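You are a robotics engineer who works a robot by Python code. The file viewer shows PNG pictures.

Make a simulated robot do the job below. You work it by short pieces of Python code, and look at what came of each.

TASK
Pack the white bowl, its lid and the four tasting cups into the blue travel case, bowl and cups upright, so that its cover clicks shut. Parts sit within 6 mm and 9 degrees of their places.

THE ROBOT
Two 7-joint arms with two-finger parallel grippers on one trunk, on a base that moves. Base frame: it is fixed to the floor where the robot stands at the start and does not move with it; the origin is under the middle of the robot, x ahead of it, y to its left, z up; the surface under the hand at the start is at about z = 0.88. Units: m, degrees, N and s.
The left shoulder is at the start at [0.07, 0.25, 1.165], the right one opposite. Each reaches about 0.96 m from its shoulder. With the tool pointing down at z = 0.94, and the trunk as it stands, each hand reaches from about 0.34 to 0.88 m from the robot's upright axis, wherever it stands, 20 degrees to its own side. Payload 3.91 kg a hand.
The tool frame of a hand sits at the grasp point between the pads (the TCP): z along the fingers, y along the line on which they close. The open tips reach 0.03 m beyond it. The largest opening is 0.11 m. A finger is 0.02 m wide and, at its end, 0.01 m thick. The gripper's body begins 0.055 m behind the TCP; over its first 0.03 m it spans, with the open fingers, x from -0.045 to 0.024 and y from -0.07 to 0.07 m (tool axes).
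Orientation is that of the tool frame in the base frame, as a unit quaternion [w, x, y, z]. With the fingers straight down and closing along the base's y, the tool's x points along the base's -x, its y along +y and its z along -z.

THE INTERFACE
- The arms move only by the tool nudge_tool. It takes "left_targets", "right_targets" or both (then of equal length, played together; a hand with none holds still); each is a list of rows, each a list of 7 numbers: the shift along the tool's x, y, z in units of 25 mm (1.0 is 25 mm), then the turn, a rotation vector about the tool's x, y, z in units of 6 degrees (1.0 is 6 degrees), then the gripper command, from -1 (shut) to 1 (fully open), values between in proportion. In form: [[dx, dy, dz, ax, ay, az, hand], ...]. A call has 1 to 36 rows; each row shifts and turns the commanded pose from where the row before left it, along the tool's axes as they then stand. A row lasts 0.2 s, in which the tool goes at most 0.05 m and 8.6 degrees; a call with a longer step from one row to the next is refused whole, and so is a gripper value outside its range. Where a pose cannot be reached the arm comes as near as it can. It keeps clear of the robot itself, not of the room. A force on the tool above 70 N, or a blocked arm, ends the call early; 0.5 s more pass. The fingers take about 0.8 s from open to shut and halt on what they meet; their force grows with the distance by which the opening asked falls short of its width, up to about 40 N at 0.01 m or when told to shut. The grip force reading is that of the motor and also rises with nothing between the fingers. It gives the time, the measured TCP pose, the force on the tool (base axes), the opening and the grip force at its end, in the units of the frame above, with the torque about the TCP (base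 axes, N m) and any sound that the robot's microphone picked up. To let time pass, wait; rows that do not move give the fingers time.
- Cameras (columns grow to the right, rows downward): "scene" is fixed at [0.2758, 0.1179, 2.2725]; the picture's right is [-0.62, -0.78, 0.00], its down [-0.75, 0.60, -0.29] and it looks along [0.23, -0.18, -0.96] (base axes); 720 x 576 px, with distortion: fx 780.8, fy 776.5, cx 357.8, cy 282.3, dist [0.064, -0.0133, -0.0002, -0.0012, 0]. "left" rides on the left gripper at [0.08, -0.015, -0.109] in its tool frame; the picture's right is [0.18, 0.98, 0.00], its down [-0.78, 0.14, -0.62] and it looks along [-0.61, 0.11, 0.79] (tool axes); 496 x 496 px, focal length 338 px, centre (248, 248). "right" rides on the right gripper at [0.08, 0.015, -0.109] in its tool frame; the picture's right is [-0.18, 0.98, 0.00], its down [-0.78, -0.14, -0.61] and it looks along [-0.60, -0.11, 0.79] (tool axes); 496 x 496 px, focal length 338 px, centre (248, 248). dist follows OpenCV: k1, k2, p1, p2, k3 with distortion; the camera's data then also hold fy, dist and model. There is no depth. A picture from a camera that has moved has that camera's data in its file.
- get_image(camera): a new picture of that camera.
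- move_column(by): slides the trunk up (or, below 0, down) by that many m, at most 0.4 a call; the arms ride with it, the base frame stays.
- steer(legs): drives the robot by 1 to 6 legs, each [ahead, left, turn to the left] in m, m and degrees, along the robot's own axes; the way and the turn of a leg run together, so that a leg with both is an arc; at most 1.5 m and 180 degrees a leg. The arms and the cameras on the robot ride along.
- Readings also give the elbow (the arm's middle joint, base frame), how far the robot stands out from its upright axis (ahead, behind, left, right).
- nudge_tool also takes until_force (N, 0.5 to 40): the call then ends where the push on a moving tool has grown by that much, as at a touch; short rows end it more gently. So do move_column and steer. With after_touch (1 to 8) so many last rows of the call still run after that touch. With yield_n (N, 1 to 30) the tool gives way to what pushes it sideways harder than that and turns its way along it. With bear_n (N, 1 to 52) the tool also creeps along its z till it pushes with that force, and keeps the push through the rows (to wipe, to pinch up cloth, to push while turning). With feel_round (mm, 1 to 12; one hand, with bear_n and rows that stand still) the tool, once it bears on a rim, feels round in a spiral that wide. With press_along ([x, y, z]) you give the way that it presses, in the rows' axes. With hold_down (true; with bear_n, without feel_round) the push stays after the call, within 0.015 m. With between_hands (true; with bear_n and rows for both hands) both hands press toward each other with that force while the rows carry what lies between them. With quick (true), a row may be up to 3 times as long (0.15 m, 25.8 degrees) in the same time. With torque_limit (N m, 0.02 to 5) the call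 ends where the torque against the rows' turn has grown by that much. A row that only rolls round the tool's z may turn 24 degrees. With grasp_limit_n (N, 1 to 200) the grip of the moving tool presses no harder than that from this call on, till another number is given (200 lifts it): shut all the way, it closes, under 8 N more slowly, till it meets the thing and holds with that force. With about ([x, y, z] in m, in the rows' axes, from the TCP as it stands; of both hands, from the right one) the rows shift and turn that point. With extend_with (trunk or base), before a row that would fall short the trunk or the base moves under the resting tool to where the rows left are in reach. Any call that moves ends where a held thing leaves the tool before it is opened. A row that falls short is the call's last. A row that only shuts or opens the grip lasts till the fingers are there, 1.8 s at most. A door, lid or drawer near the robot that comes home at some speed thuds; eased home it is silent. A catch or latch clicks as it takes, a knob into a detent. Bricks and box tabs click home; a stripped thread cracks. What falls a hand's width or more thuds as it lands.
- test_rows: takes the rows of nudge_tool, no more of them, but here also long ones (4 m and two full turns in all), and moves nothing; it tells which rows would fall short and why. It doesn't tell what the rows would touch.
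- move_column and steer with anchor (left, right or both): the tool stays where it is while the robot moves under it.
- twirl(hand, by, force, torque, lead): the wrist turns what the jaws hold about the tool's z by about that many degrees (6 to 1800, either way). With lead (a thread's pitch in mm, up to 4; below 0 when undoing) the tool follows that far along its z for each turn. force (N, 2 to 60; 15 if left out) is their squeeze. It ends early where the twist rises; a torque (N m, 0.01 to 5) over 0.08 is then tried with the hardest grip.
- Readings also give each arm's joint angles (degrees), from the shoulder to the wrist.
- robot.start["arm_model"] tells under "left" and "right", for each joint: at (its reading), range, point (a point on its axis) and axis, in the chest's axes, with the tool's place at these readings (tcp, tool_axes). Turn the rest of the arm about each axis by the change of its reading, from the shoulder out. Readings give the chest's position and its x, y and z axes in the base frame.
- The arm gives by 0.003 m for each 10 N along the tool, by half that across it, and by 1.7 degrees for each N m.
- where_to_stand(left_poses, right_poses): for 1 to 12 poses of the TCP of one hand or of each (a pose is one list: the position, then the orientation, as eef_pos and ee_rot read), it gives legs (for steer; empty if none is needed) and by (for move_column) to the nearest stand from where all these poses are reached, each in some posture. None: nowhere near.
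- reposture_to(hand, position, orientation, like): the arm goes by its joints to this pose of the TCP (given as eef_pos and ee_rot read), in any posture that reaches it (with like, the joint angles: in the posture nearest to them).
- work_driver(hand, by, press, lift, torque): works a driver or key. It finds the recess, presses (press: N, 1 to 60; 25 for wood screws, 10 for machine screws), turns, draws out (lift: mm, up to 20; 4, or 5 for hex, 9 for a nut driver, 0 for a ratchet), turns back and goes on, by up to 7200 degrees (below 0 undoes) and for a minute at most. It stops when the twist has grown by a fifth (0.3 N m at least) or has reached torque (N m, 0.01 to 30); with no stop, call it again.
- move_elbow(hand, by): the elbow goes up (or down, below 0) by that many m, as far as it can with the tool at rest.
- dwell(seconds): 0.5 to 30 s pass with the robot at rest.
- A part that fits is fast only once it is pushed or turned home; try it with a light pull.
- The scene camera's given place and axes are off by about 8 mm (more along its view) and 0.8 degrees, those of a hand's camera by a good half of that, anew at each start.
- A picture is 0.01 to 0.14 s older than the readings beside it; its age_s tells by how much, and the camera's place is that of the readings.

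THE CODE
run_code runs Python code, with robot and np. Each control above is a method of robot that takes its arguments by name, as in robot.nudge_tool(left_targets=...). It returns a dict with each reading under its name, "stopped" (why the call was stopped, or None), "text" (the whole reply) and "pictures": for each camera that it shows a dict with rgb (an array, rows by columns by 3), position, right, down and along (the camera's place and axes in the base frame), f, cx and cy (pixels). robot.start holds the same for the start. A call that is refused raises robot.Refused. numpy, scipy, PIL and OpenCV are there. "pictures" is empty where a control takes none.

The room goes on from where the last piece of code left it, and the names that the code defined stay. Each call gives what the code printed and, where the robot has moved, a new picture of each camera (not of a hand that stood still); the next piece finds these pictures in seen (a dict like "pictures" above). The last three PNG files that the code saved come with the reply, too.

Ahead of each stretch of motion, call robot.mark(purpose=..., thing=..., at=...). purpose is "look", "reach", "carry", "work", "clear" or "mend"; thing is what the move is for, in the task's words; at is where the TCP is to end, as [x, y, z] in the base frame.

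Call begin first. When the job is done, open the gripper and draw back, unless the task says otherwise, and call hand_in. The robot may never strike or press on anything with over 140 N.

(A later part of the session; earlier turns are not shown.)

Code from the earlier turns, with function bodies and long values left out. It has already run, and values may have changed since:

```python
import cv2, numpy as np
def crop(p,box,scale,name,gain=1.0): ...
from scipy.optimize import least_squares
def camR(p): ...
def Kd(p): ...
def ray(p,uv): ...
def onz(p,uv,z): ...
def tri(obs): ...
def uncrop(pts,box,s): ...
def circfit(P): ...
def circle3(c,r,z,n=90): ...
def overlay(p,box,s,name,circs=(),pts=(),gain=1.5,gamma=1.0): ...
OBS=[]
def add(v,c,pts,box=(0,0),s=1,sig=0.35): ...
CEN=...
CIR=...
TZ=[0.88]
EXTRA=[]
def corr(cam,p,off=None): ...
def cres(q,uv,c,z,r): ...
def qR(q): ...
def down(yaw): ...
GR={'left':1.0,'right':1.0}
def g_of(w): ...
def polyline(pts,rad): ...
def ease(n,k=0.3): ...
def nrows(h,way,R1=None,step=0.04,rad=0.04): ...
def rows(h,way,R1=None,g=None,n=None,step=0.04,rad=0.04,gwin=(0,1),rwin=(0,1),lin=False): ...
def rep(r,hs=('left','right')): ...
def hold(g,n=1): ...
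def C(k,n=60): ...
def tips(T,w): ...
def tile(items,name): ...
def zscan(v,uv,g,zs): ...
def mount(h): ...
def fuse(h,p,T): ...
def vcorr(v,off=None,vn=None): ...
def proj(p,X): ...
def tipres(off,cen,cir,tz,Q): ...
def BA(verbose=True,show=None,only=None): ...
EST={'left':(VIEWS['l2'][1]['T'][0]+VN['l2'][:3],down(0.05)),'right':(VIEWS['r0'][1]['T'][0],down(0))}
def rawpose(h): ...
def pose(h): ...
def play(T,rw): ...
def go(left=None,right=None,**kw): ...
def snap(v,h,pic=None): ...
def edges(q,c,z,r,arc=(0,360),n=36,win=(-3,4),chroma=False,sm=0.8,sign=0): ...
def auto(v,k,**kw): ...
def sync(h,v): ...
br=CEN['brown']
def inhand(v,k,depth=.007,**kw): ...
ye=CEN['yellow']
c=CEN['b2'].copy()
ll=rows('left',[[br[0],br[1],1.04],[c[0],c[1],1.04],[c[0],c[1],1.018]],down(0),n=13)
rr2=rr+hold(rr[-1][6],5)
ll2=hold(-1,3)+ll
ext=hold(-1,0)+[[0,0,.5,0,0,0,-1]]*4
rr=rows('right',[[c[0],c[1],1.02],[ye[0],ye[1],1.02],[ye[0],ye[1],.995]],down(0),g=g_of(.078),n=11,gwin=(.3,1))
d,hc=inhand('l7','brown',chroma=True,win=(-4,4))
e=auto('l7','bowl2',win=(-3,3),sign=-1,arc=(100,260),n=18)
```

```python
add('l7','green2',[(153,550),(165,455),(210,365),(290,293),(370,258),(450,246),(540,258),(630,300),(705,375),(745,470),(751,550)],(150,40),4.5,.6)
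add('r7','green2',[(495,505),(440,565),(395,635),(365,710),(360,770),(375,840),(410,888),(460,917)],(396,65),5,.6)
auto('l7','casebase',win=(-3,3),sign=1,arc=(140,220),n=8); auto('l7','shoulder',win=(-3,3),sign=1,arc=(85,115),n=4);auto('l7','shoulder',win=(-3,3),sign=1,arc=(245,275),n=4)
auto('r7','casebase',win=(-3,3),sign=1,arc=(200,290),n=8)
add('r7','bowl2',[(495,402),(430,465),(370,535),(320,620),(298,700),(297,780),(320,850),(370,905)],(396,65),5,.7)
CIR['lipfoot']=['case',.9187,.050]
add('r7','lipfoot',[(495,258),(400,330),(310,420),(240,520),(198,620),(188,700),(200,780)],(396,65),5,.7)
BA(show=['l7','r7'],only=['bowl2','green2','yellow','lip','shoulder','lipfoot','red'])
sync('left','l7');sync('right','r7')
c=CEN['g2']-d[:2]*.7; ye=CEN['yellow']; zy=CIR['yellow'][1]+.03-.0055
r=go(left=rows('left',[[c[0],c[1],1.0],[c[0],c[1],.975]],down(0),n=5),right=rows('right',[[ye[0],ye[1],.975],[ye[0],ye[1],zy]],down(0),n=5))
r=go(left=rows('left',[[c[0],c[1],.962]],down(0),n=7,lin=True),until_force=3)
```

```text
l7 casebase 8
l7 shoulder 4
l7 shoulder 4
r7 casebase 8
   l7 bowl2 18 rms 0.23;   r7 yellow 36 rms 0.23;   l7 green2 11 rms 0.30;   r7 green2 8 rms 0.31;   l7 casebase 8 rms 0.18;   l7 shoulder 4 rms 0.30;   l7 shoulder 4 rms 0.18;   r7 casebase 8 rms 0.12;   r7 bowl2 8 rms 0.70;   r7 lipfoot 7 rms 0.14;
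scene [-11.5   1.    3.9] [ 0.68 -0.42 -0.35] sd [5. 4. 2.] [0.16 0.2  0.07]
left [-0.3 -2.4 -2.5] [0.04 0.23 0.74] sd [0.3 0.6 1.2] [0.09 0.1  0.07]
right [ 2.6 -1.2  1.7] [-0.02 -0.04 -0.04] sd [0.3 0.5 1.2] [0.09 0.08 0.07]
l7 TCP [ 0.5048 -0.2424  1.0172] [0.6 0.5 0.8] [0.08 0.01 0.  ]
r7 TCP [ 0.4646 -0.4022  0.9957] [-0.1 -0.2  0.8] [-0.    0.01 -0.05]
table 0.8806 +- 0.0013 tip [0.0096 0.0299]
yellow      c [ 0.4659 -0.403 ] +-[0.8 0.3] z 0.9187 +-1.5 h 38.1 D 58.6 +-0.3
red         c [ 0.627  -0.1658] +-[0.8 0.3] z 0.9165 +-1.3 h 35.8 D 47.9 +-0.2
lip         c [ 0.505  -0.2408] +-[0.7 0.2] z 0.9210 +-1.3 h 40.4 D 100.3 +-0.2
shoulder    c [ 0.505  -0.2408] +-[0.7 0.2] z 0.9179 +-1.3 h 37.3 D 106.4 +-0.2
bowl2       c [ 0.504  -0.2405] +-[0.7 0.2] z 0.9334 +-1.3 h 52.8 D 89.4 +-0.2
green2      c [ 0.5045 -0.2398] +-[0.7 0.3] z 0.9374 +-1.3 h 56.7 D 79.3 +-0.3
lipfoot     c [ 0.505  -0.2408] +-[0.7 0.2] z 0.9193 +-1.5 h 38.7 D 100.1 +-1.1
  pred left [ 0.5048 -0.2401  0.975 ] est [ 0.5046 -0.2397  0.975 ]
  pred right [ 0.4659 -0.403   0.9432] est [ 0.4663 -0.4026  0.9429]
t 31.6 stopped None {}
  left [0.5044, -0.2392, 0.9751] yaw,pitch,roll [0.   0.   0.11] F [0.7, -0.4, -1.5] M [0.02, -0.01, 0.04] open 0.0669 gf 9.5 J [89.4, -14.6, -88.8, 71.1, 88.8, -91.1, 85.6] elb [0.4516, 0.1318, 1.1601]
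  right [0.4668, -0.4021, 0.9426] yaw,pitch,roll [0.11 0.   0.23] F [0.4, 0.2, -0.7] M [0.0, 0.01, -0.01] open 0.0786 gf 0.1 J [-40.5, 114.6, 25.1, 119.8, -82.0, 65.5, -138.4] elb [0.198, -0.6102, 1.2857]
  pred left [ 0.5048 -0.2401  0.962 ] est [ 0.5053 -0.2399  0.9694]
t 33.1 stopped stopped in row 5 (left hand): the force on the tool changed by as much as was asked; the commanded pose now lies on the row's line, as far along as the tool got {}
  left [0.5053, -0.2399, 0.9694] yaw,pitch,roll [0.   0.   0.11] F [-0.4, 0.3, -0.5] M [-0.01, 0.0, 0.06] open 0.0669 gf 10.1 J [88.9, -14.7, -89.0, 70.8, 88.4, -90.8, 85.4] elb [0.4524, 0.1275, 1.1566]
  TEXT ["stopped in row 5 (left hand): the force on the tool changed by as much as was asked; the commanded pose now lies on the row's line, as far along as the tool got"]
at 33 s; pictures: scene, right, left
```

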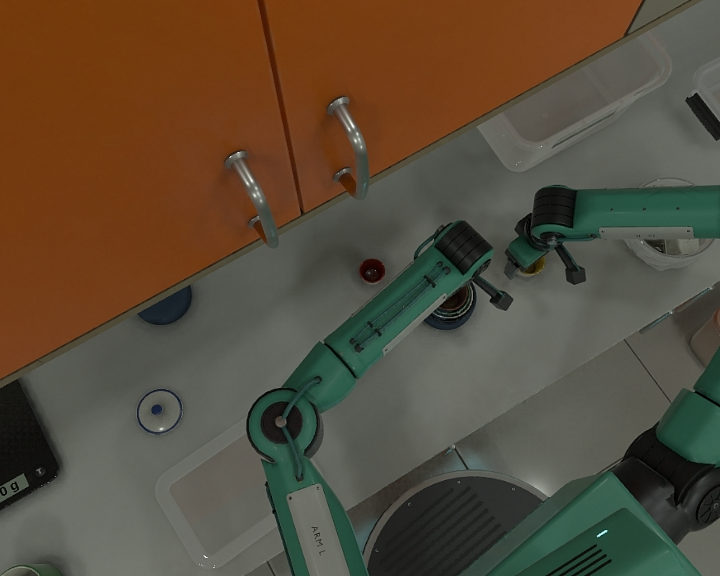

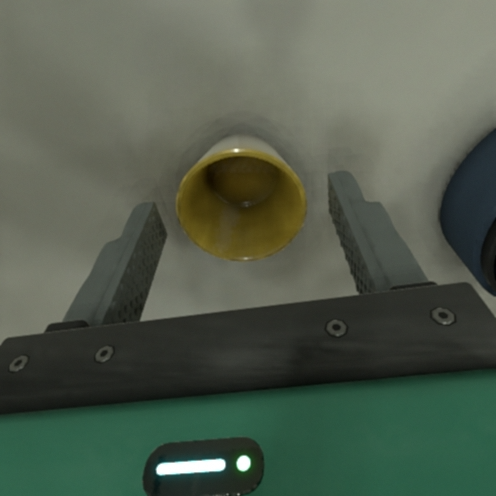

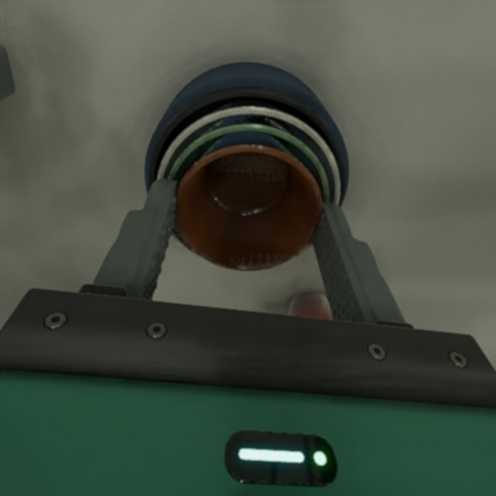

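```python
ql=snap('l8','left');qr=snap('r8','right')
e1=auto('r8','yellow',chroma=True,win=(-5,5),sig=.6)
BA(show=['r8'],only=['yellow'])
sync('right','r8')
P=EST['right'][0]; dep=CIR['yellow'][1]-(P[2]-.03); print('depth',dep,CEN['yellow']-P[:2])
c=CEN['g2'].copy(); li=CEN['lid']; ye=CEN['yellow']
GR['left']=g_of(.077)
ll=rows('left',[[c[0],c[1],1.03],[.62,.12,1.03],[li[0],li[1],1.0],[li[0],li[1],.975]],down(0),g=g_of(.05),gwin=(.3,.9),n=21,rad=.05)
rr=hold(-1,5)+rows('right',[[ye[0],ye[1],1.04],[c[0],c[1],1.04],[c[0],c[1],1.016]],down(0),n=12,g=-1,gwin=(-1,0))+hold(-1,4)
print(robot.test_rows(left_targets=ll,right_targets=rr)['text'],max(np.linalg.norm(x[:3]) for x in ll))
if .0045<dep<.008:
    robot.mark(purpose='clear',thing='brown cup (the right hand grips the yellow cup)',at=[c[0],c[1],1.03])
    r=go(left=hold(g_of(.077)),right=hold(-1),grasp_limit_n=12)
```

```text
r8 yellow 36
   r8 yellow 36 rms 0.68;
scene [-11.9   0.9   3.9] [ 0.68 -0.4  -0.36] sd [5. 4. 2.] [0.16 0.2  0.07]
left [-0.3 -2.4 -2.6] [0.04 0.23 0.73] sd [0.3 0.6 1.2] [0.09 0.1  0.07]
right [ 2.6 -1.3  1.7] [-0.03 -0.03 -0.04] sd [0.3 0.5 1.2] [0.08 0.08 0.07]
r8 TCP [ 0.4664 -0.4028  0.9432] [-0.2 -0.  -0.2] [-0.    0.01 -0.  ]
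table 0.8807 +- 0.0013 tip [0.0096 0.0299]
yellow      c [ 0.4658 -0.403 ] +-[0.8 0.3] z 0.9190 +-1.4 h 38.3 D 58.5 +-0.3
depth 0.0059677794318891975 [-0.0005135  -0.00026332]
every row is in reach 1.6354064018606815
  pred left [ 0.5053 -0.2399  0.9694] est [ 0.5051 -0.2398  0.9694]
  pred right [ 0.4663 -0.4027  0.9431] est [ 0.4663 -0.4025  0.9429]
t 35.0 stopped None {}
  left [0.5048, -0.2397, 0.9694] yaw,pitch,roll [0.   0.   0.11] F [-0.5, -0.6, 0.5] M [-0.02, -0.02, -0.02] open 0.0769 gf 0.3 J [88.9, -14.7, -89.0, 70.9, 88.5, -90.8, 85.5] elb [0.4524, 0.1275, 1.1566]
  right [0.4663, -0.4022, 0.9427] yaw,pitch,roll [0.23 0.12 0.34] F [0.3, 0.4, -0.4] M [0.04, 0.0, -0.03] open 0.0576 gf 9.9 J [-40.4, 114.5, 25.0, 119.7, -81.9, 65.5, -138.6] elb [0.1962, -0.6094, 1.2829]
at 35 s; pictures: scene, right, left
```

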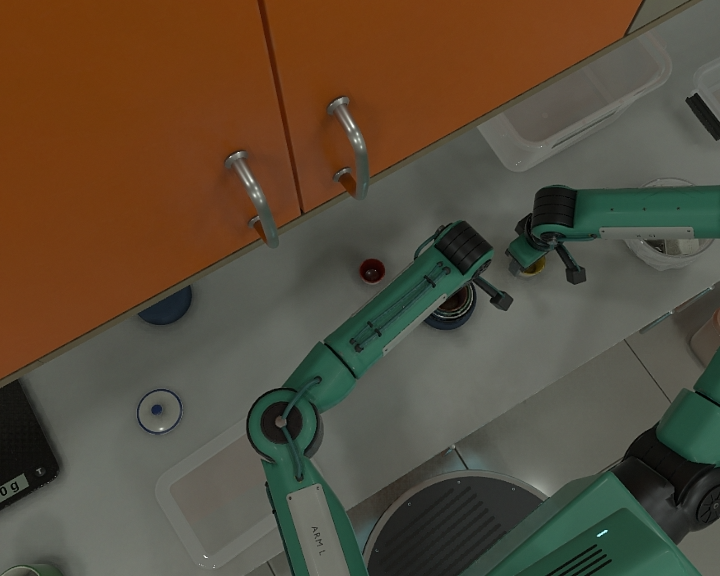

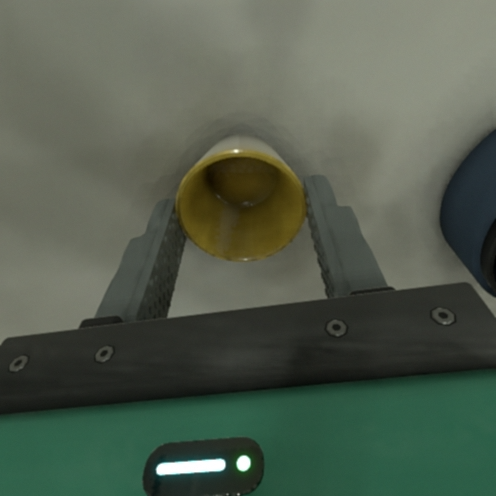

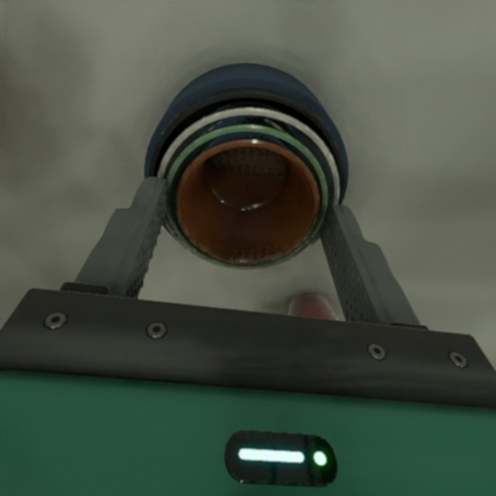

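```python
ql=snap('l9','left')
CEN['br2']=CEN['g2'].copy();CIR['brown2']=['br2',.938,.0338]
e=auto('l9','brown2',chroma=True,win=(-4,4),sig=.7)
ll=rows('left',[[c[0],c[1],1.03],[.62,.12,1.03],[li[0],li[1],1.0],[li[0],li[1],.975]],down(0),g=g_of(.05),gwin=(.3,.9),n=21,rad=.05)
rr=hold(-1,5)+rows('right',[[ye[0],ye[1],1.04],[c[0],c[1],1.04],[c[0],c[1],1.014]],down(0),n=12)+hold(-1,4)
robot.mark(purpose='carry',thing='yellow cup (the left hand goes to the lid)',at=[c[0],c[1],.97])
r=go(left=ll,right=rr)
```

```text
l9 brown2 33
  pred left [0.6619 0.2838 0.975 ] est [0.662  0.2837 0.9745]
  pred right [ 0.5045 -0.2398  1.014 ] est [ 0.5045 -0.2397  1.0138]
t 40.6 stopped None {}
  left [0.6622, 0.2836, 0.9738] yaw,pitch,roll [-0.11  0.23 -0.23] F [0.7, 0.9, 0.8] M [0.0, 0.01, 0.03] open 0.05 gf 0.0 J [86.2, 44.5, -84.3, 86.6, 87.4, -92.7, 41.8] elb [0.3707, 0.5187, 1.148]
  right [0.5045, -0.2395, 1.0134] yaw,pitch,roll [ 0.11 -0.11 -0.23] F [-0.1, 1.4, -0.9] M [-0.03, -0.01, -0.01] open 0.0577 gf 10.0 J [-45.0, 139.0, 39.2, 118.1, -67.0, 61.5, -123.8] elb [0.2983, -0.5022, 1.3761]
at 41 s; pictures: scene, right, left
```

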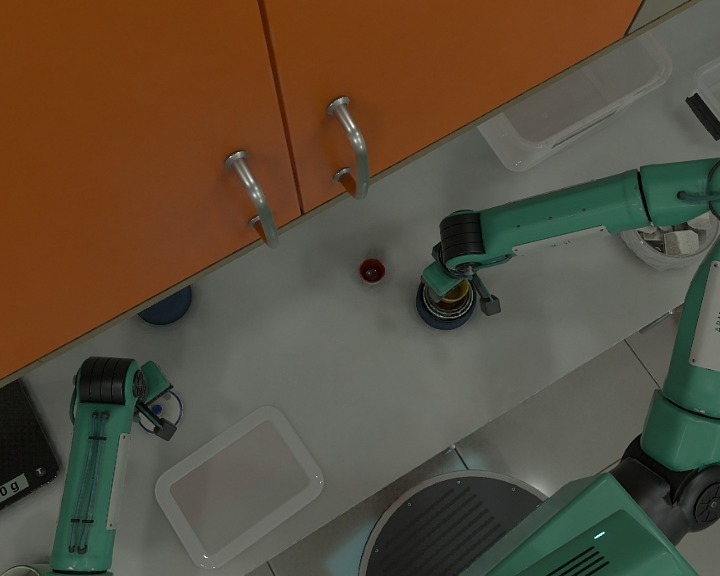

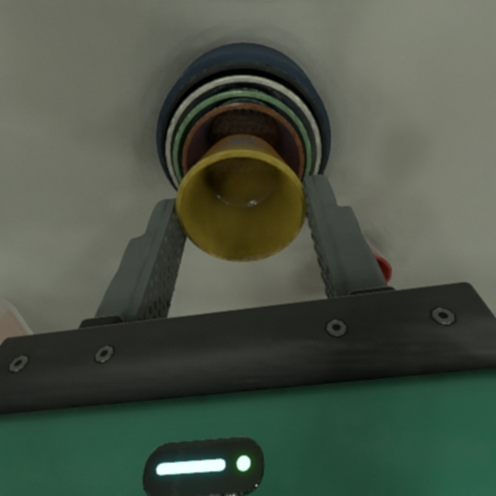

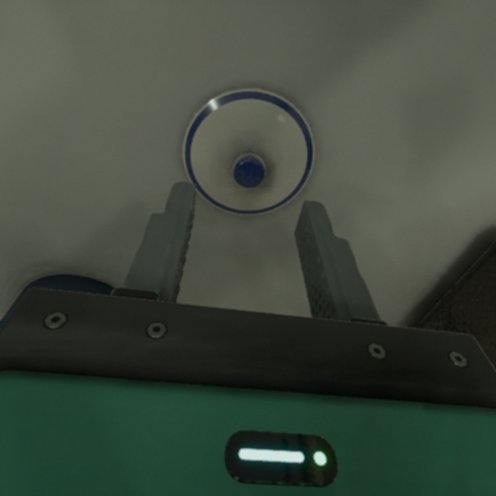

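```python
ql=snap('l10','left');qr=snap('r9','right')
d,hc=inhand('r9','yellow',chroma=True,win=(-4,4),depth=.006)
e=auto('r9','bowl2',win=(-3,3),sign=-1,arc=(100,260),n=18)
e1=auto('r9','green2',win=(-2,2),sign=-1,arc=(100,260),n=18)
auto('r9','casebase',win=(-3,3),sign=1,arc=(140,220),n=8); auto('r9','shoulder',win=(-3,3),sign=1,arc=(85,115),n=4);auto('r9','shoulder',win=(-3,3),sign=1,arc=(245,275),n=4)
overlay(vcorr('r9'),(145,35,345,270),4.5,'a.png',[C('brown2'),hc,C('green2')],np.r_[e,e1],gain=1.8,gamma=.8)
overlay(vcorr('l10'),(170,75,328,228),6.5,'b.png',[C('lid'),C('lidring'),C('lidknob',24)],gain=1.8,gamma=.8)
```

```text
in hand yellow offset mm [-0.8 -0.5] depth 6.4 rms 0.49 34
r9 bowl2 18
r9 green2 12
r9 casebase 8
r9 shoulder 4
r9 shoulder 4
at 41 s; pictures: a.png, b.png
```

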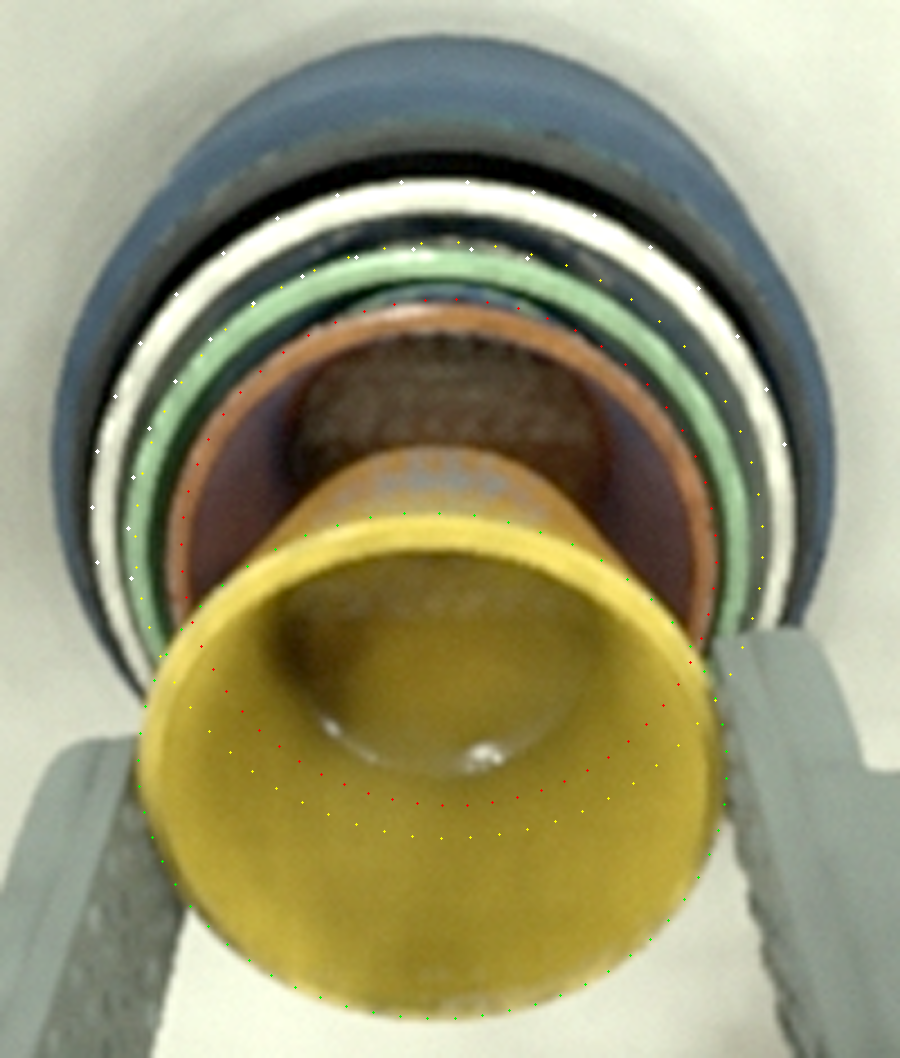

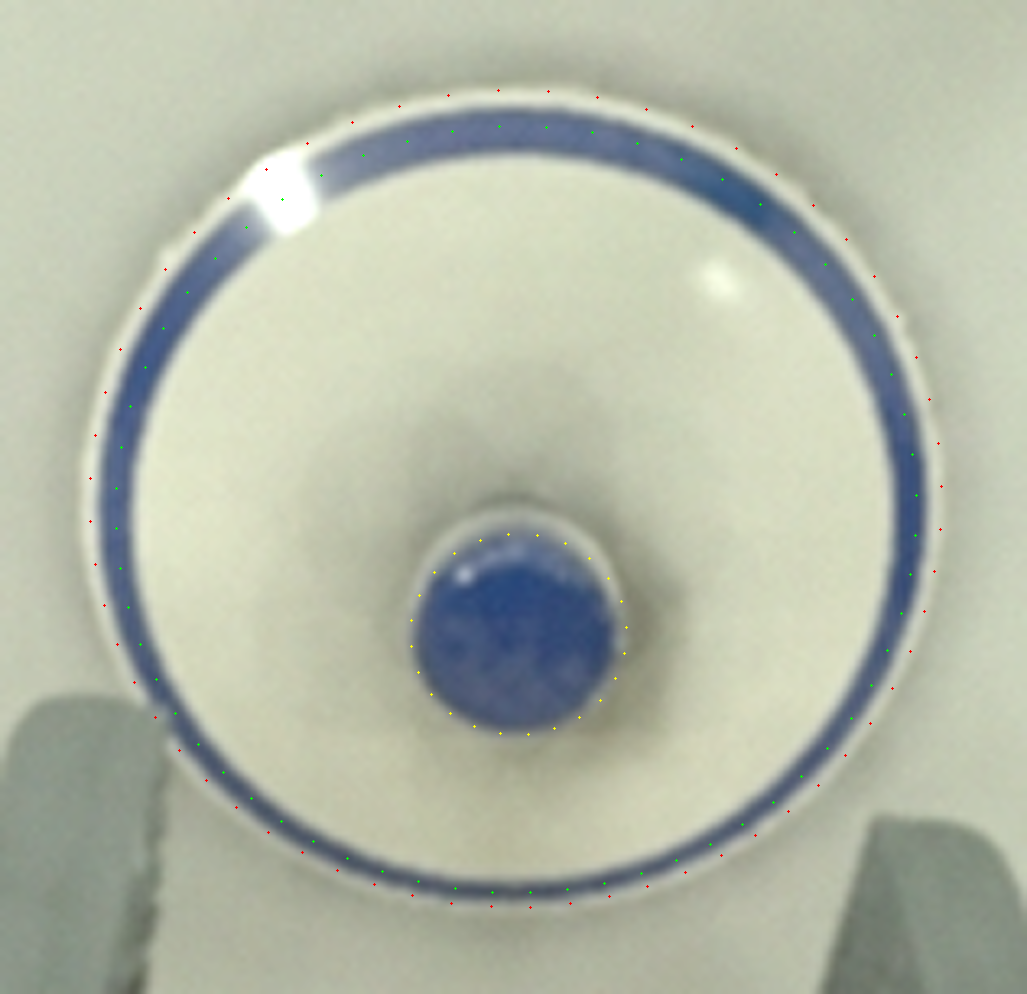

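```python
add('r9','brown2',[(165,560),(180,470),(230,392),(320,328),(435,303),(550,322),(640,385),(700,470),(717,560)],(145,35),4.5,.6)
OBS[:]=[o for o in OBS if not(o[0]=='r9' and o[1]=='green2')]
add('r9','green2',[(127,550),(140,450),(185,370),(265,298),(350,258),(440,248),(530,260),(620,305),(700,385),(742,475),(750,560)],(145,35),4.5,.6)
B=(170,75)
add('l10','lid',[(81,520),(105,370),(175,245),(350,118),(520,85),(680,115),(820,200),(910,330),(944,490),(915,650),(820,790),(680,878),(520,910),(360,882),(230,808),(115,660)],B,6.5,.5)
add('l10','lidring',[(115,520),(145,365),(215,255),(360,155),(520,130),(680,157),(795,230),(880,345),(910,500),(885,660),(800,780),(670,864),(520,890),(370,866),(240,792),(140,650)],B,6.5,.5)
add('l10','lidknob',[(414,632),(445,560),(515,528),(590,558),(617,635),(588,707),(515,735),(443,705)],B,6.5,.6)
def samer(off,cen,cir,tz,Q): return [(cir[a][1]-cir[b][1])/.00005 for a,b in SAME]
SAME=[('bowl','bowl2'),('green','green2'),('brown','brown2')]
EXTRA.append(samer)
BA(show=['r9','l9','l10'])
q=vcorr('l0');cv=CEN['cover']
overlay(q,(275,265,325,315),18,'a.png',[circle3(cv,.0122,CIR['covertop'][1],40),C('coverknob',40)],gain=2.2,gamma=.7)
overlay(q,(250,230,350,325),10,'b.png',[C('covertop'),C('coverbase')],gain=3.0,gamma=1.0)
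sync('right','r9')
c=CEN['br2']-d[:2]*.7
r=go(right=rows('right',[[c[0],c[1],1.0],[c[0],c[1],.975]],down(0),n=5))
r=go(right=rows('right',[[c[0],c[1],.963]],down(0),n=7,lin=True),until_force=3)
```

```text
l9 brown2 33 rms 1.13;   r9 bowl2 18 rms 0.18;   r9 casebase 8 rms 0.22;   r9 shoulder 4 rms 0.16;   r9 shoulder 4 rms 0.14;   r9 brown2 9 rms 0.39;   r9 green2 11 rms 0.52;   l10 lid 16 rms 0.28;   l10 lidring 16 rms 0.38;   l10 lidknob 8 rms 0.57;
scene [-13.1   1.2   3.9] [ 0.69 -0.35 -0.39] sd [4.7 3.9 1.5] [0.16 0.19 0.05]
left [-0.6 -2.3 -2.9] [0.07 0.32 0.76] sd [0.3 0.5 1.2] [0.08 0.09 0.07]
right [ 2.6 -1.4  1.4] [-0.07 -0.03 -0.06] sd [0.3 0.5 1.2] [0.08 0.08 0.07]
l9 TCP [ 0.5049 -0.2402  0.9703] [ 0.  -0.1  0.3] [0.02 0.01 0.  ]
l10 TCP [0.6618 0.2825 0.9723] [-0.   0.  -0.2] [-0.  0.  0.]
r9 TCP [ 0.505  -0.2401  1.013 ] [ 0.1  0.1 -0.6] [-0.   -0.06 -0.  ]
table 0.8810 +- 0.0013 tip [0.0096 0.0299]
green       c [ 0.6352 -0.3102] +-[0.7 0.3] z 0.9263 +-1.2 h 45.2 D 78.4 +-0.2
yellow      c [ 0.4658 -0.403 ] +-[0.7 0.3] z 0.9192 +-1.4 h 38.1 D 58.6 +-0.3
red         c [ 0.6268 -0.1657] +-[0.7 0.3] z 0.9167 +-1.2 h 35.7 D 47.8 +-0.2
brown       c [ 0.4356 -0.0506] +-[0.7 0.3] z 0.9222 +-1.4 h 41.1 D 67.6 +-0.3
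bowl        c [ 0.5588 -0.0426] +-[0.7 0.3] z 0.9276 +-1.2 h 46.6 D 89.6 +-0.2
lip         c [ 0.5049 -0.2408] +-[0.7 0.2] z 0.9212 +-1.2 h 40.2 D 100.3 +-0.2
casebase    c [ 0.5049 -0.2408] +-[0.7 0.2] z 0.8811 +-1.2 h 0.1 D 106.3 +-0.2
coverbase   c [0.8343 0.162 ] +-[1.1 0.5] z 0.8810 +-1.3 h 0.0 D 105.9 +-0.7
covertop    c [0.8343 0.162 ] +-[1.1 0.5] z 0.9234 +-1.4 h 42.4 D 106.8 +-0.6
coverknob   c [0.8343 0.162 ] +-[1.1 0.5] z 0.9400 +-1.4 h 59.0 D 24.4 +-0.6
lid         c [0.6614 0.2837] +-[0.8 0.5] z 0.8816 +-1.4 h 0.6 D 81.9 +-0.3
lidring     c [0.6614 0.2837] +-[0.8 0.5] z 0.8828 +-1.4 h 1.8 D 76.1 +-0.2
lidknob     c [0.6614 0.2837] +-[0.8 0.5] z 0.9014 +-1.4 h 20.4 D 19.0 +-0.2
shoulder    c [ 0.5049 -0.2408] +-[0.7 0.2] z 0.9181 +-1.2 h 37.1 D 106.4 +-0.2
bowl2       c [ 0.504  -0.2405] +-[0.7 0.2] z 0.9335 +-1.2 h 52.5 D 89.5 +-0.2
green2      c [ 0.504  -0.2406] +-[0.7 0.2] z 0.9383 +-1.2 h 57.3 D 78.4 +-0.2
lipfoot     c [ 0.5049 -0.2408] +-[0.7 0.2] z 0.9196 +-1.5 h 38.6 D 100.1 +-1.1
brown2      c [ 0.5034 -0.2403] +-[0.8 0.2] z 0.9426 +-1.4 h 61.6 D 67.6 +-0.4
  pred right [ 0.5039 -0.24    0.975 ] est [ 0.5041 -0.24    0.9744]
t 42.0 stopped None {}
  right [0.5044, -0.24, 0.9736] yaw,pitch,roll [ 0.11 -0.   -0.23] F [-0.4, 0.5, -1.4] M [-0.01, 0.01, -0.03] open 0.0577 gf 10.1 J [-48.8, 140.3, 37.2, 118.3, -70.9, 57.1, -121.7] elb [0.3166, -0.4955, 1.3625]
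  pred right [ 0.5039 -0.24    0.963 ] est [ 0.5046 -0.2398  0.9733]
t 43.1 stopped stopped in row 3 (right hand): the force on the tool changed by as much as was asked; the commanded pose now lies on the row's line, as far along as the tool got {}
  right [0.5046, -0.2398, 0.9733] yaw,pitch,roll [ 0.11 -0.11 -0.23] F [0.0, 0.7, -0.3] M [0.0, -0.03, 0.03] open 0.0577 gf 9.8 J [-48.9, 140.3, 37.2, 118.5, -71.1, 56.9, -121.5] elb [0.3166, -0.4955, 1.3625]
  TEXT ["stopped in row 3 (right hand): the force on the tool changed by as much as was asked; the commanded pose now lies on the row's line, as far along as the tool got"]
at 43 s; pictures: scene, right, a.png, b.png
```

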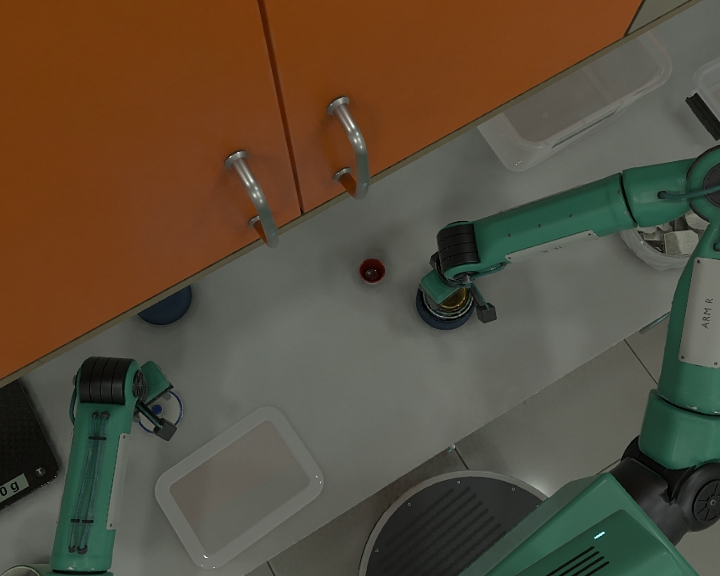

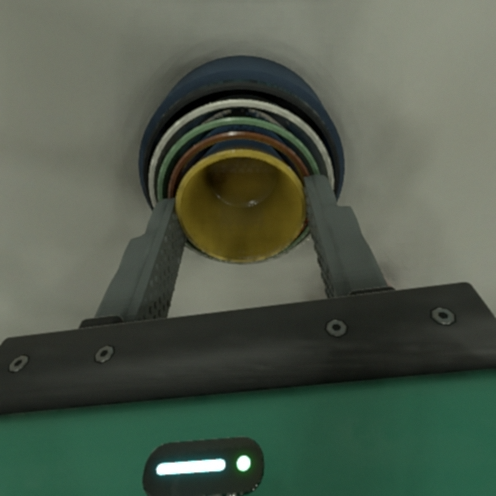

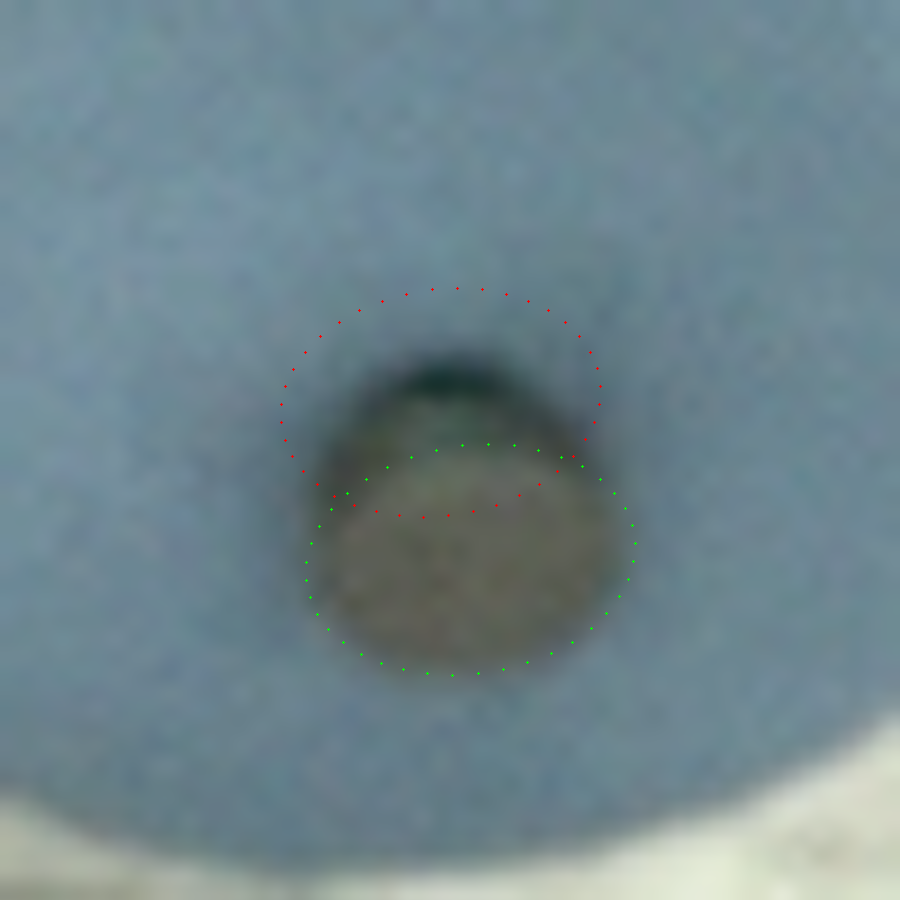

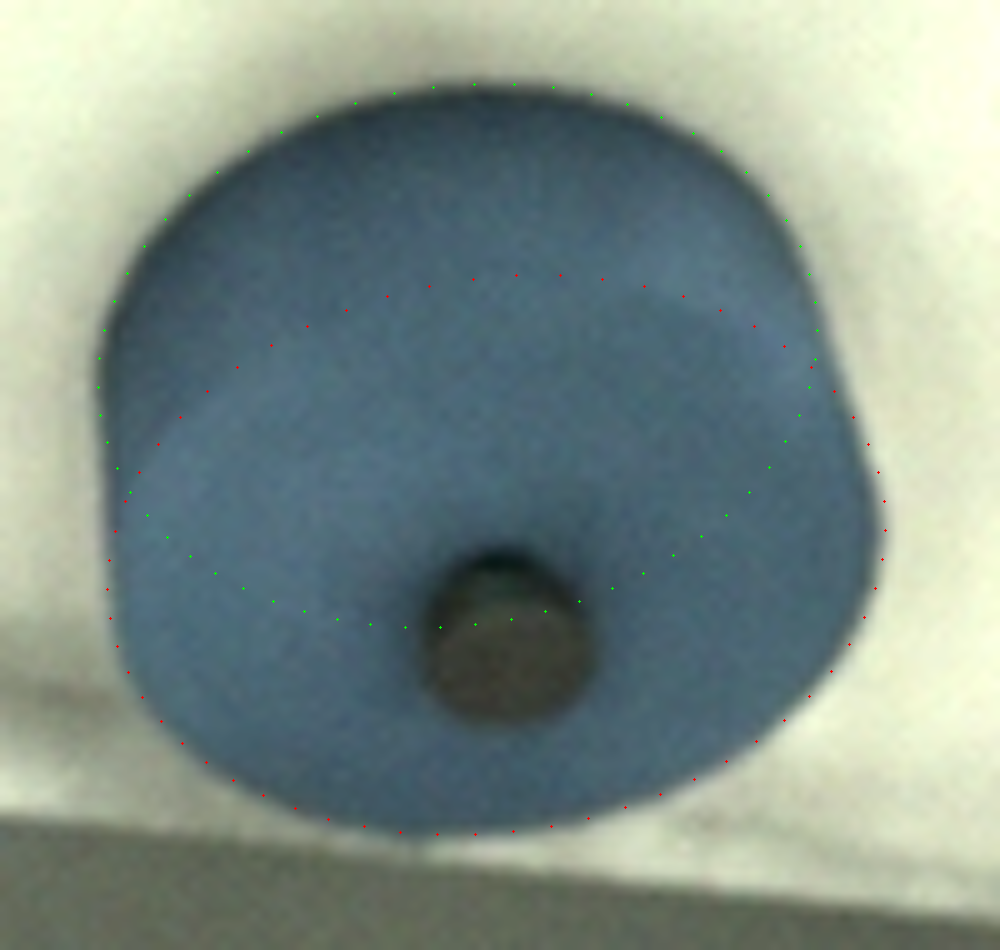

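```python
q=snap('r10','right'); d0,_=inhand('r10','yellow',chroma=True,win=(-4,4),depth=.006)
robot.mark(purpose='clear',thing='yellow cup',at=[c[0],c[1],1.02])
r=go(right=hold(g_of(.068)))
p=robot.get_image(camera='right')['pictures']['right']
q=snap('r11','right',p); d1,hc=inhand('r11','yellow',chroma=True,win=(-5,5),depth=.003)
overlay(vcorr('r11'),(130,45,355,275),4.5,'a.png',[C('brown2'),hc,C('green2'),C('bowl2')],gain=1.8,gamma=.8)
```

```text
in hand yellow offset mm [-1.5 -0.2] depth 7.8 rms 0.55 36
  pred right [ 0.5046 -0.2398  0.9733] est [ 0.5047 -0.2398  0.9729]
t 43.6 stopped None {}
  right [0.5048, -0.2398, 0.9724] yaw,pitch,roll [ 0.11 -0.   -0.23] F [0.2, 0.2, 0.0] M [-0.03, -0.03, 0.01] open 0.0683 gf 0.1 J [-48.9, 140.2, 37.2, 118.4, -71.0, 57.0, -121.7] elb [0.3197, -0.4972, 1.3629]
in hand yellow offset mm [-1.2 -0.4] depth -0.6 rms 2.39 22
at 44 s; pictures: scene, right, a.png
```

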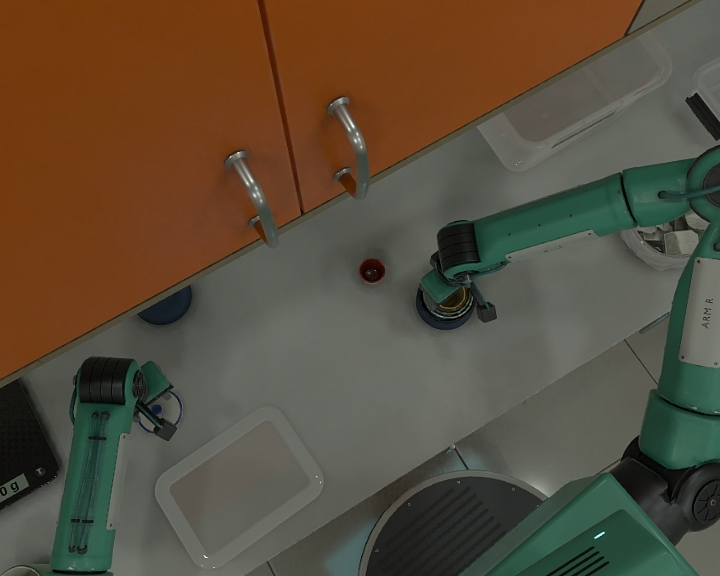

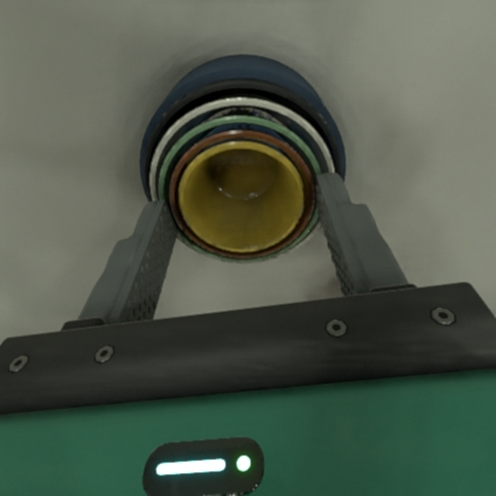

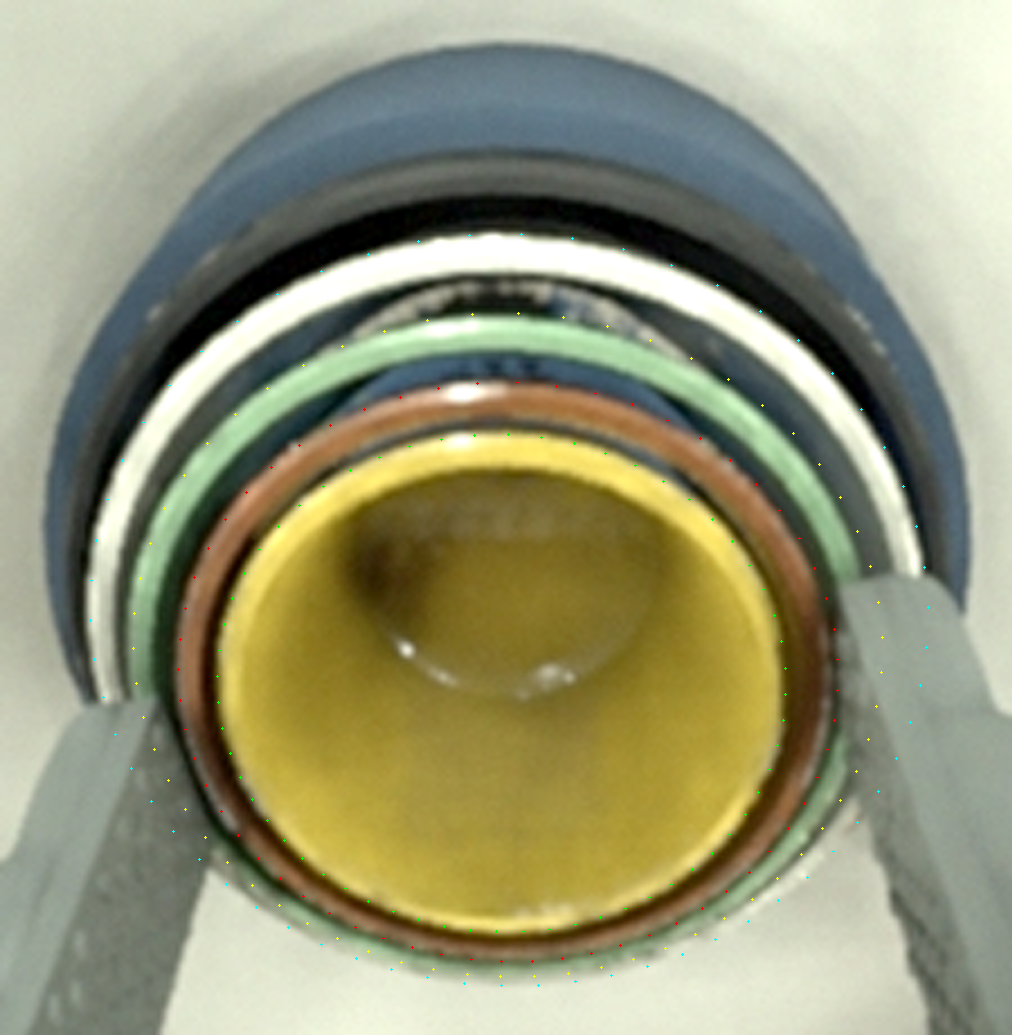

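```python
B=(130,45)
CEN['y2']=CEN['br2'].copy();CIR['yellow2']=['y2',.942,.0293];SAME.append(('yellow','yellow2'))
e=auto('r11','yellow2',win=(-3,3),sign=-1,n=30)
add('r11','brown2',[(176,670),(195,560),(255,475),(360,408),(490,380),(620,403),(735,465),(805,560),(830,670),(800,800),(725,890),(620,945),(500,961),(380,938),(280,885),(200,790)],B,4.5,.6)
add('r11','green2',[(129,650),(145,530),(200,440),(300,365),(400,326),(500,315),(620,335),(730,392),(810,480),(855,565),(640,963),(500,981),(370,958)],B,4.5,.6)
e2=auto('r11','bowl2',win=(-3,3),sign=-1,arc=(105,255),n=18)
auto('r11','casebase',win=(-3,3),sign=1,arc=(145,215),n=8); auto('r11','shoulder',win=(-3,3),sign=1,arc=(100,125),n=4);auto('r11','shoulder',win=(-3,3),sign=1,arc=(235,265),n=4)
OBS[:]=[o for o in OBS if not(o[0]=='l9' and o[1]=='brown2')]
BA(show=['r11'],only=['bowl','green','brown','yellow','red','bowl2','green2','brown2','yellow2','shoulder','covertop'])
def zscan(v,uv,g,zs):
    q=vcorr(v)
    r=least_squares(lambda x:cres(q,uv,CEN[g],x[0],x[1]),[zs,0.03],x_scale=.001)
    return 'h %.1f D %.1f rms %.2f'%((r.x[0]-TZ[0])*1000,r.x[1]*2000,np.sqrt((r.fun**2).mean()))
print('green floor r3',zscan('r3',uncrop([(218,330),(240,230),(300,155),(650,180),(705,260),(724,350),(690,470),(600,555),(480,590),(350,555),(255,460)],(165,85),6),'green',.887))
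print('green floor r4',zscan('r4',uncrop([(228,320),(262,210),(735,230),(760,320),(730,430),(650,515),(520,555),(400,540),(290,460),(240,390)],(145,105),5),'green',.887))
print('brown floor l5',zscan('l5',uncrop([(228,320),(262,215),(690,220),(712,320),(690,440),(600,530),(470,570),(340,525),(255,425)],(175,95),7),'brown',.887))
print('brown floor l6',zscan('l6',uncrop([(228,250),(240,330),(290,410),(360,460),(440,478),(530,452),(610,385),(648,290)],(160,120),5),'brown',.887))
print('bowl floor l2',zscan('l2',uncrop([(247,350),(272,255),(805,240),(842,360),(815,480),(740,570),(660,615),(550,638),(430,615),(330,540),(265,450)],(140,100),5),'bowl',.887))
overlay(vcorr('r11'),(130,45,355,275),4.5,'a.png',[C('brown2'),C('yellow2'),C('green2'),C('bowl2')],gain=1.8,gamma=.8)
```

```text
r11 yellow2 30
r11 bowl2 18
r11 casebase 8
r11 shoulder 4
r11 shoulder 4
   r11 yellow2 30 rms 0.37;   r11 brown2 16 rms 0.40;   r11 green2 13 rms 0.89;   r11 bowl2 18 rms 0.19;   r11 casebase 8 rms 0.23;   r11 shoulder 4 rms 0.38;   r11 shoulder 4 rms 0.29;
scene [-13.8   0.8   3.9] [ 0.67 -0.32 -0.39] sd [4.7 3.9 1.5] [0.16 0.19 0.05]
left [-0.6 -2.2 -3. ] [0.1  0.31 0.76] sd [0.3 0.5 1.2] [0.08 0.09 0.07]
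right [ 2.6 -1.3  1.3] [-0.04 -0.04 -0.06] sd [0.3 0.5 1.2] [0.08 0.07 0.07]
r11 TCP [ 0.5048 -0.2404  0.9728] [-0.   0.4 -0. ] [-0.03 -0.   -0.  ]
table 0.8813 +- 0.0013 tip [0.0096 0.0299]
green       c [ 0.635  -0.3102] +-[0.7 0.3] z 0.9264 +-1.2 h 45.1 D 78.3 +-0.2
yellow      c [ 0.4657 -0.403 ] +-[0.7 0.3] z 0.9193 +-1.4 h 38.0 D 58.6 +-0.3
red         c [ 0.6267 -0.1658] +-[0.7 0.3] z 0.9168 +-1.2 h 35.5 D 47.8 +-0.2
brown       c [ 0.4356 -0.0506] +-[0.7 0.3] z 0.9220 +-1.5 h 40.7 D 67.7 +-0.3
bowl        c [ 0.5588 -0.0426] +-[0.7 0.3] z 0.9277 +-1.3 h 46.4 D 89.6 +-0.2
covertop    c [0.834  0.1619] +-[1.1 0.5] z 0.9236 +-1.4 h 42.3 D 106.7 +-0.6
shoulder    c [ 0.5048 -0.2408] +-[0.7 0.2] z 0.9182 +-1.2 h 36.9 D 106.4 +-0.2
bowl2       c [ 0.504  -0.2405] +-[0.7 0.2] z 0.9337 +-1.2 h 52.4 D 89.5 +-0.2
green2      c [ 0.5038 -0.2409] +-[0.7 0.2] z 0.9390 +-1.2 h 57.7 D 78.3 +-0.2
brown2      c [ 0.5032 -0.2405] +-[0.8 0.2] z 0.9427 +-1.4 h 61.4 D 67.7 +-0.4
yellow2     c [ 0.5033 -0.2407] +-[0.8 0.2] z 0.9425 +-1.4 h 61.2 D 58.6 +-0.3
green floor r3 h 4.9 D 56.3 rms 0.52
green floor r4 h 2.1 D 57.7 rms 0.73
brown floor l5 h 1.2 D 47.4 rms 0.39
brown floor l6 h 1.9 D 46.7 rms 0.71
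bowl floor l2 h 1.5 D 66.0 rms 0.67
at 44 s; pictures: a.png
```

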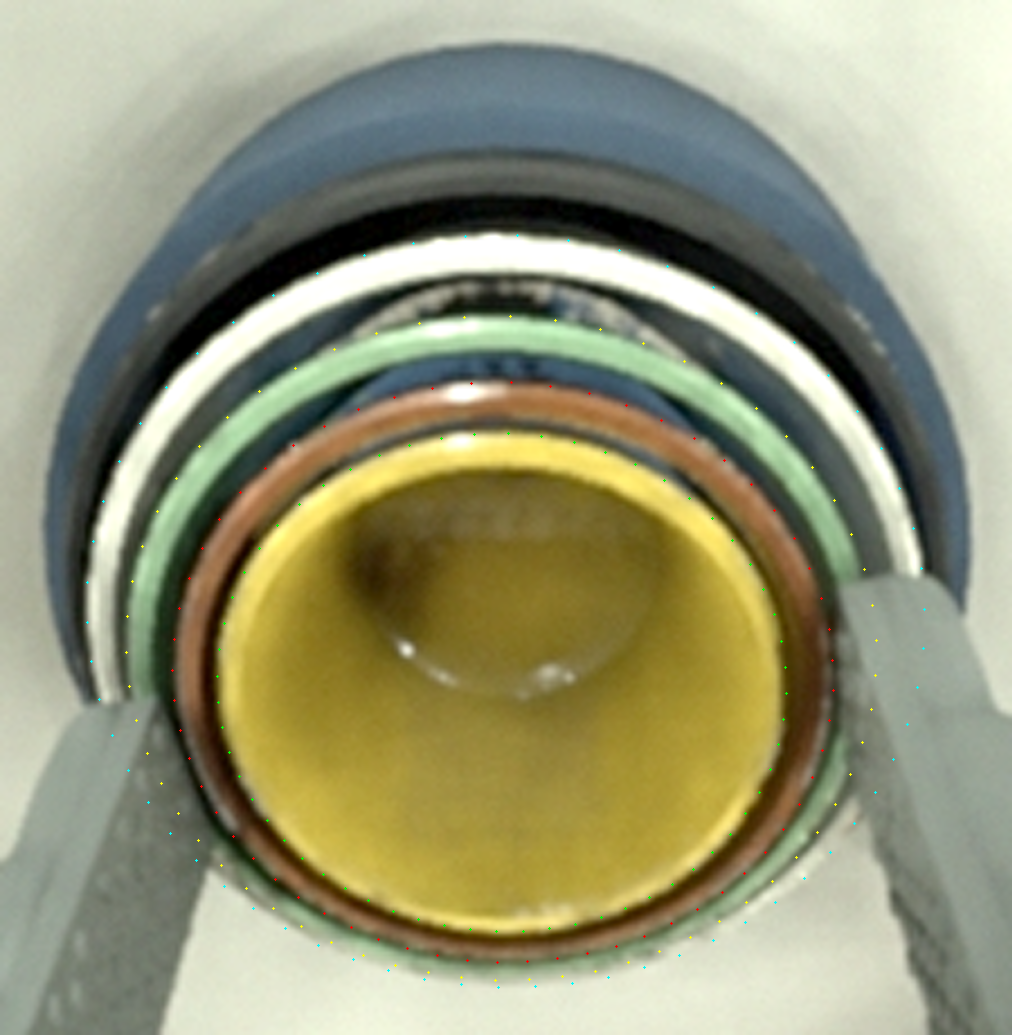

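```python
sync('right','r11')
rd=CEN['red'];c=CEN['y2'].copy(); P=EST['right'][0]
way=[[P[0],P[1],1.015],[rd[0],rd[1],1.015],[rd[0],rd[1],.975]]
t=robot.test_rows(right_targets=rows('right',way+[[rd[0],rd[1],.94],[rd[0],rd[1],1.03],[c[0],c[1],1.03],[c[0],c[1],.97]],down(0),n=30))['text'];print(t)
if 'every row' in t:
    robot.mark(purpose='reach',thing='red cup',at=[rd[0],rd[1],.941])
    r=go(right=rows('right',way[:2]+[[rd[0],rd[1],.9415]],down(0),g=g_of(.068),n=12))
```

```text
right hand would fall short: row 12, 13, 14 (row 12: joint 1, 2 at its end (1 is at the shoulder); short by 0.012 m and 0.0 degrees; another posture of the arm reaches the last pose; with extend_with the robot looks for a place from which the rows are in reach)
at 44 s; pictures: scene
```

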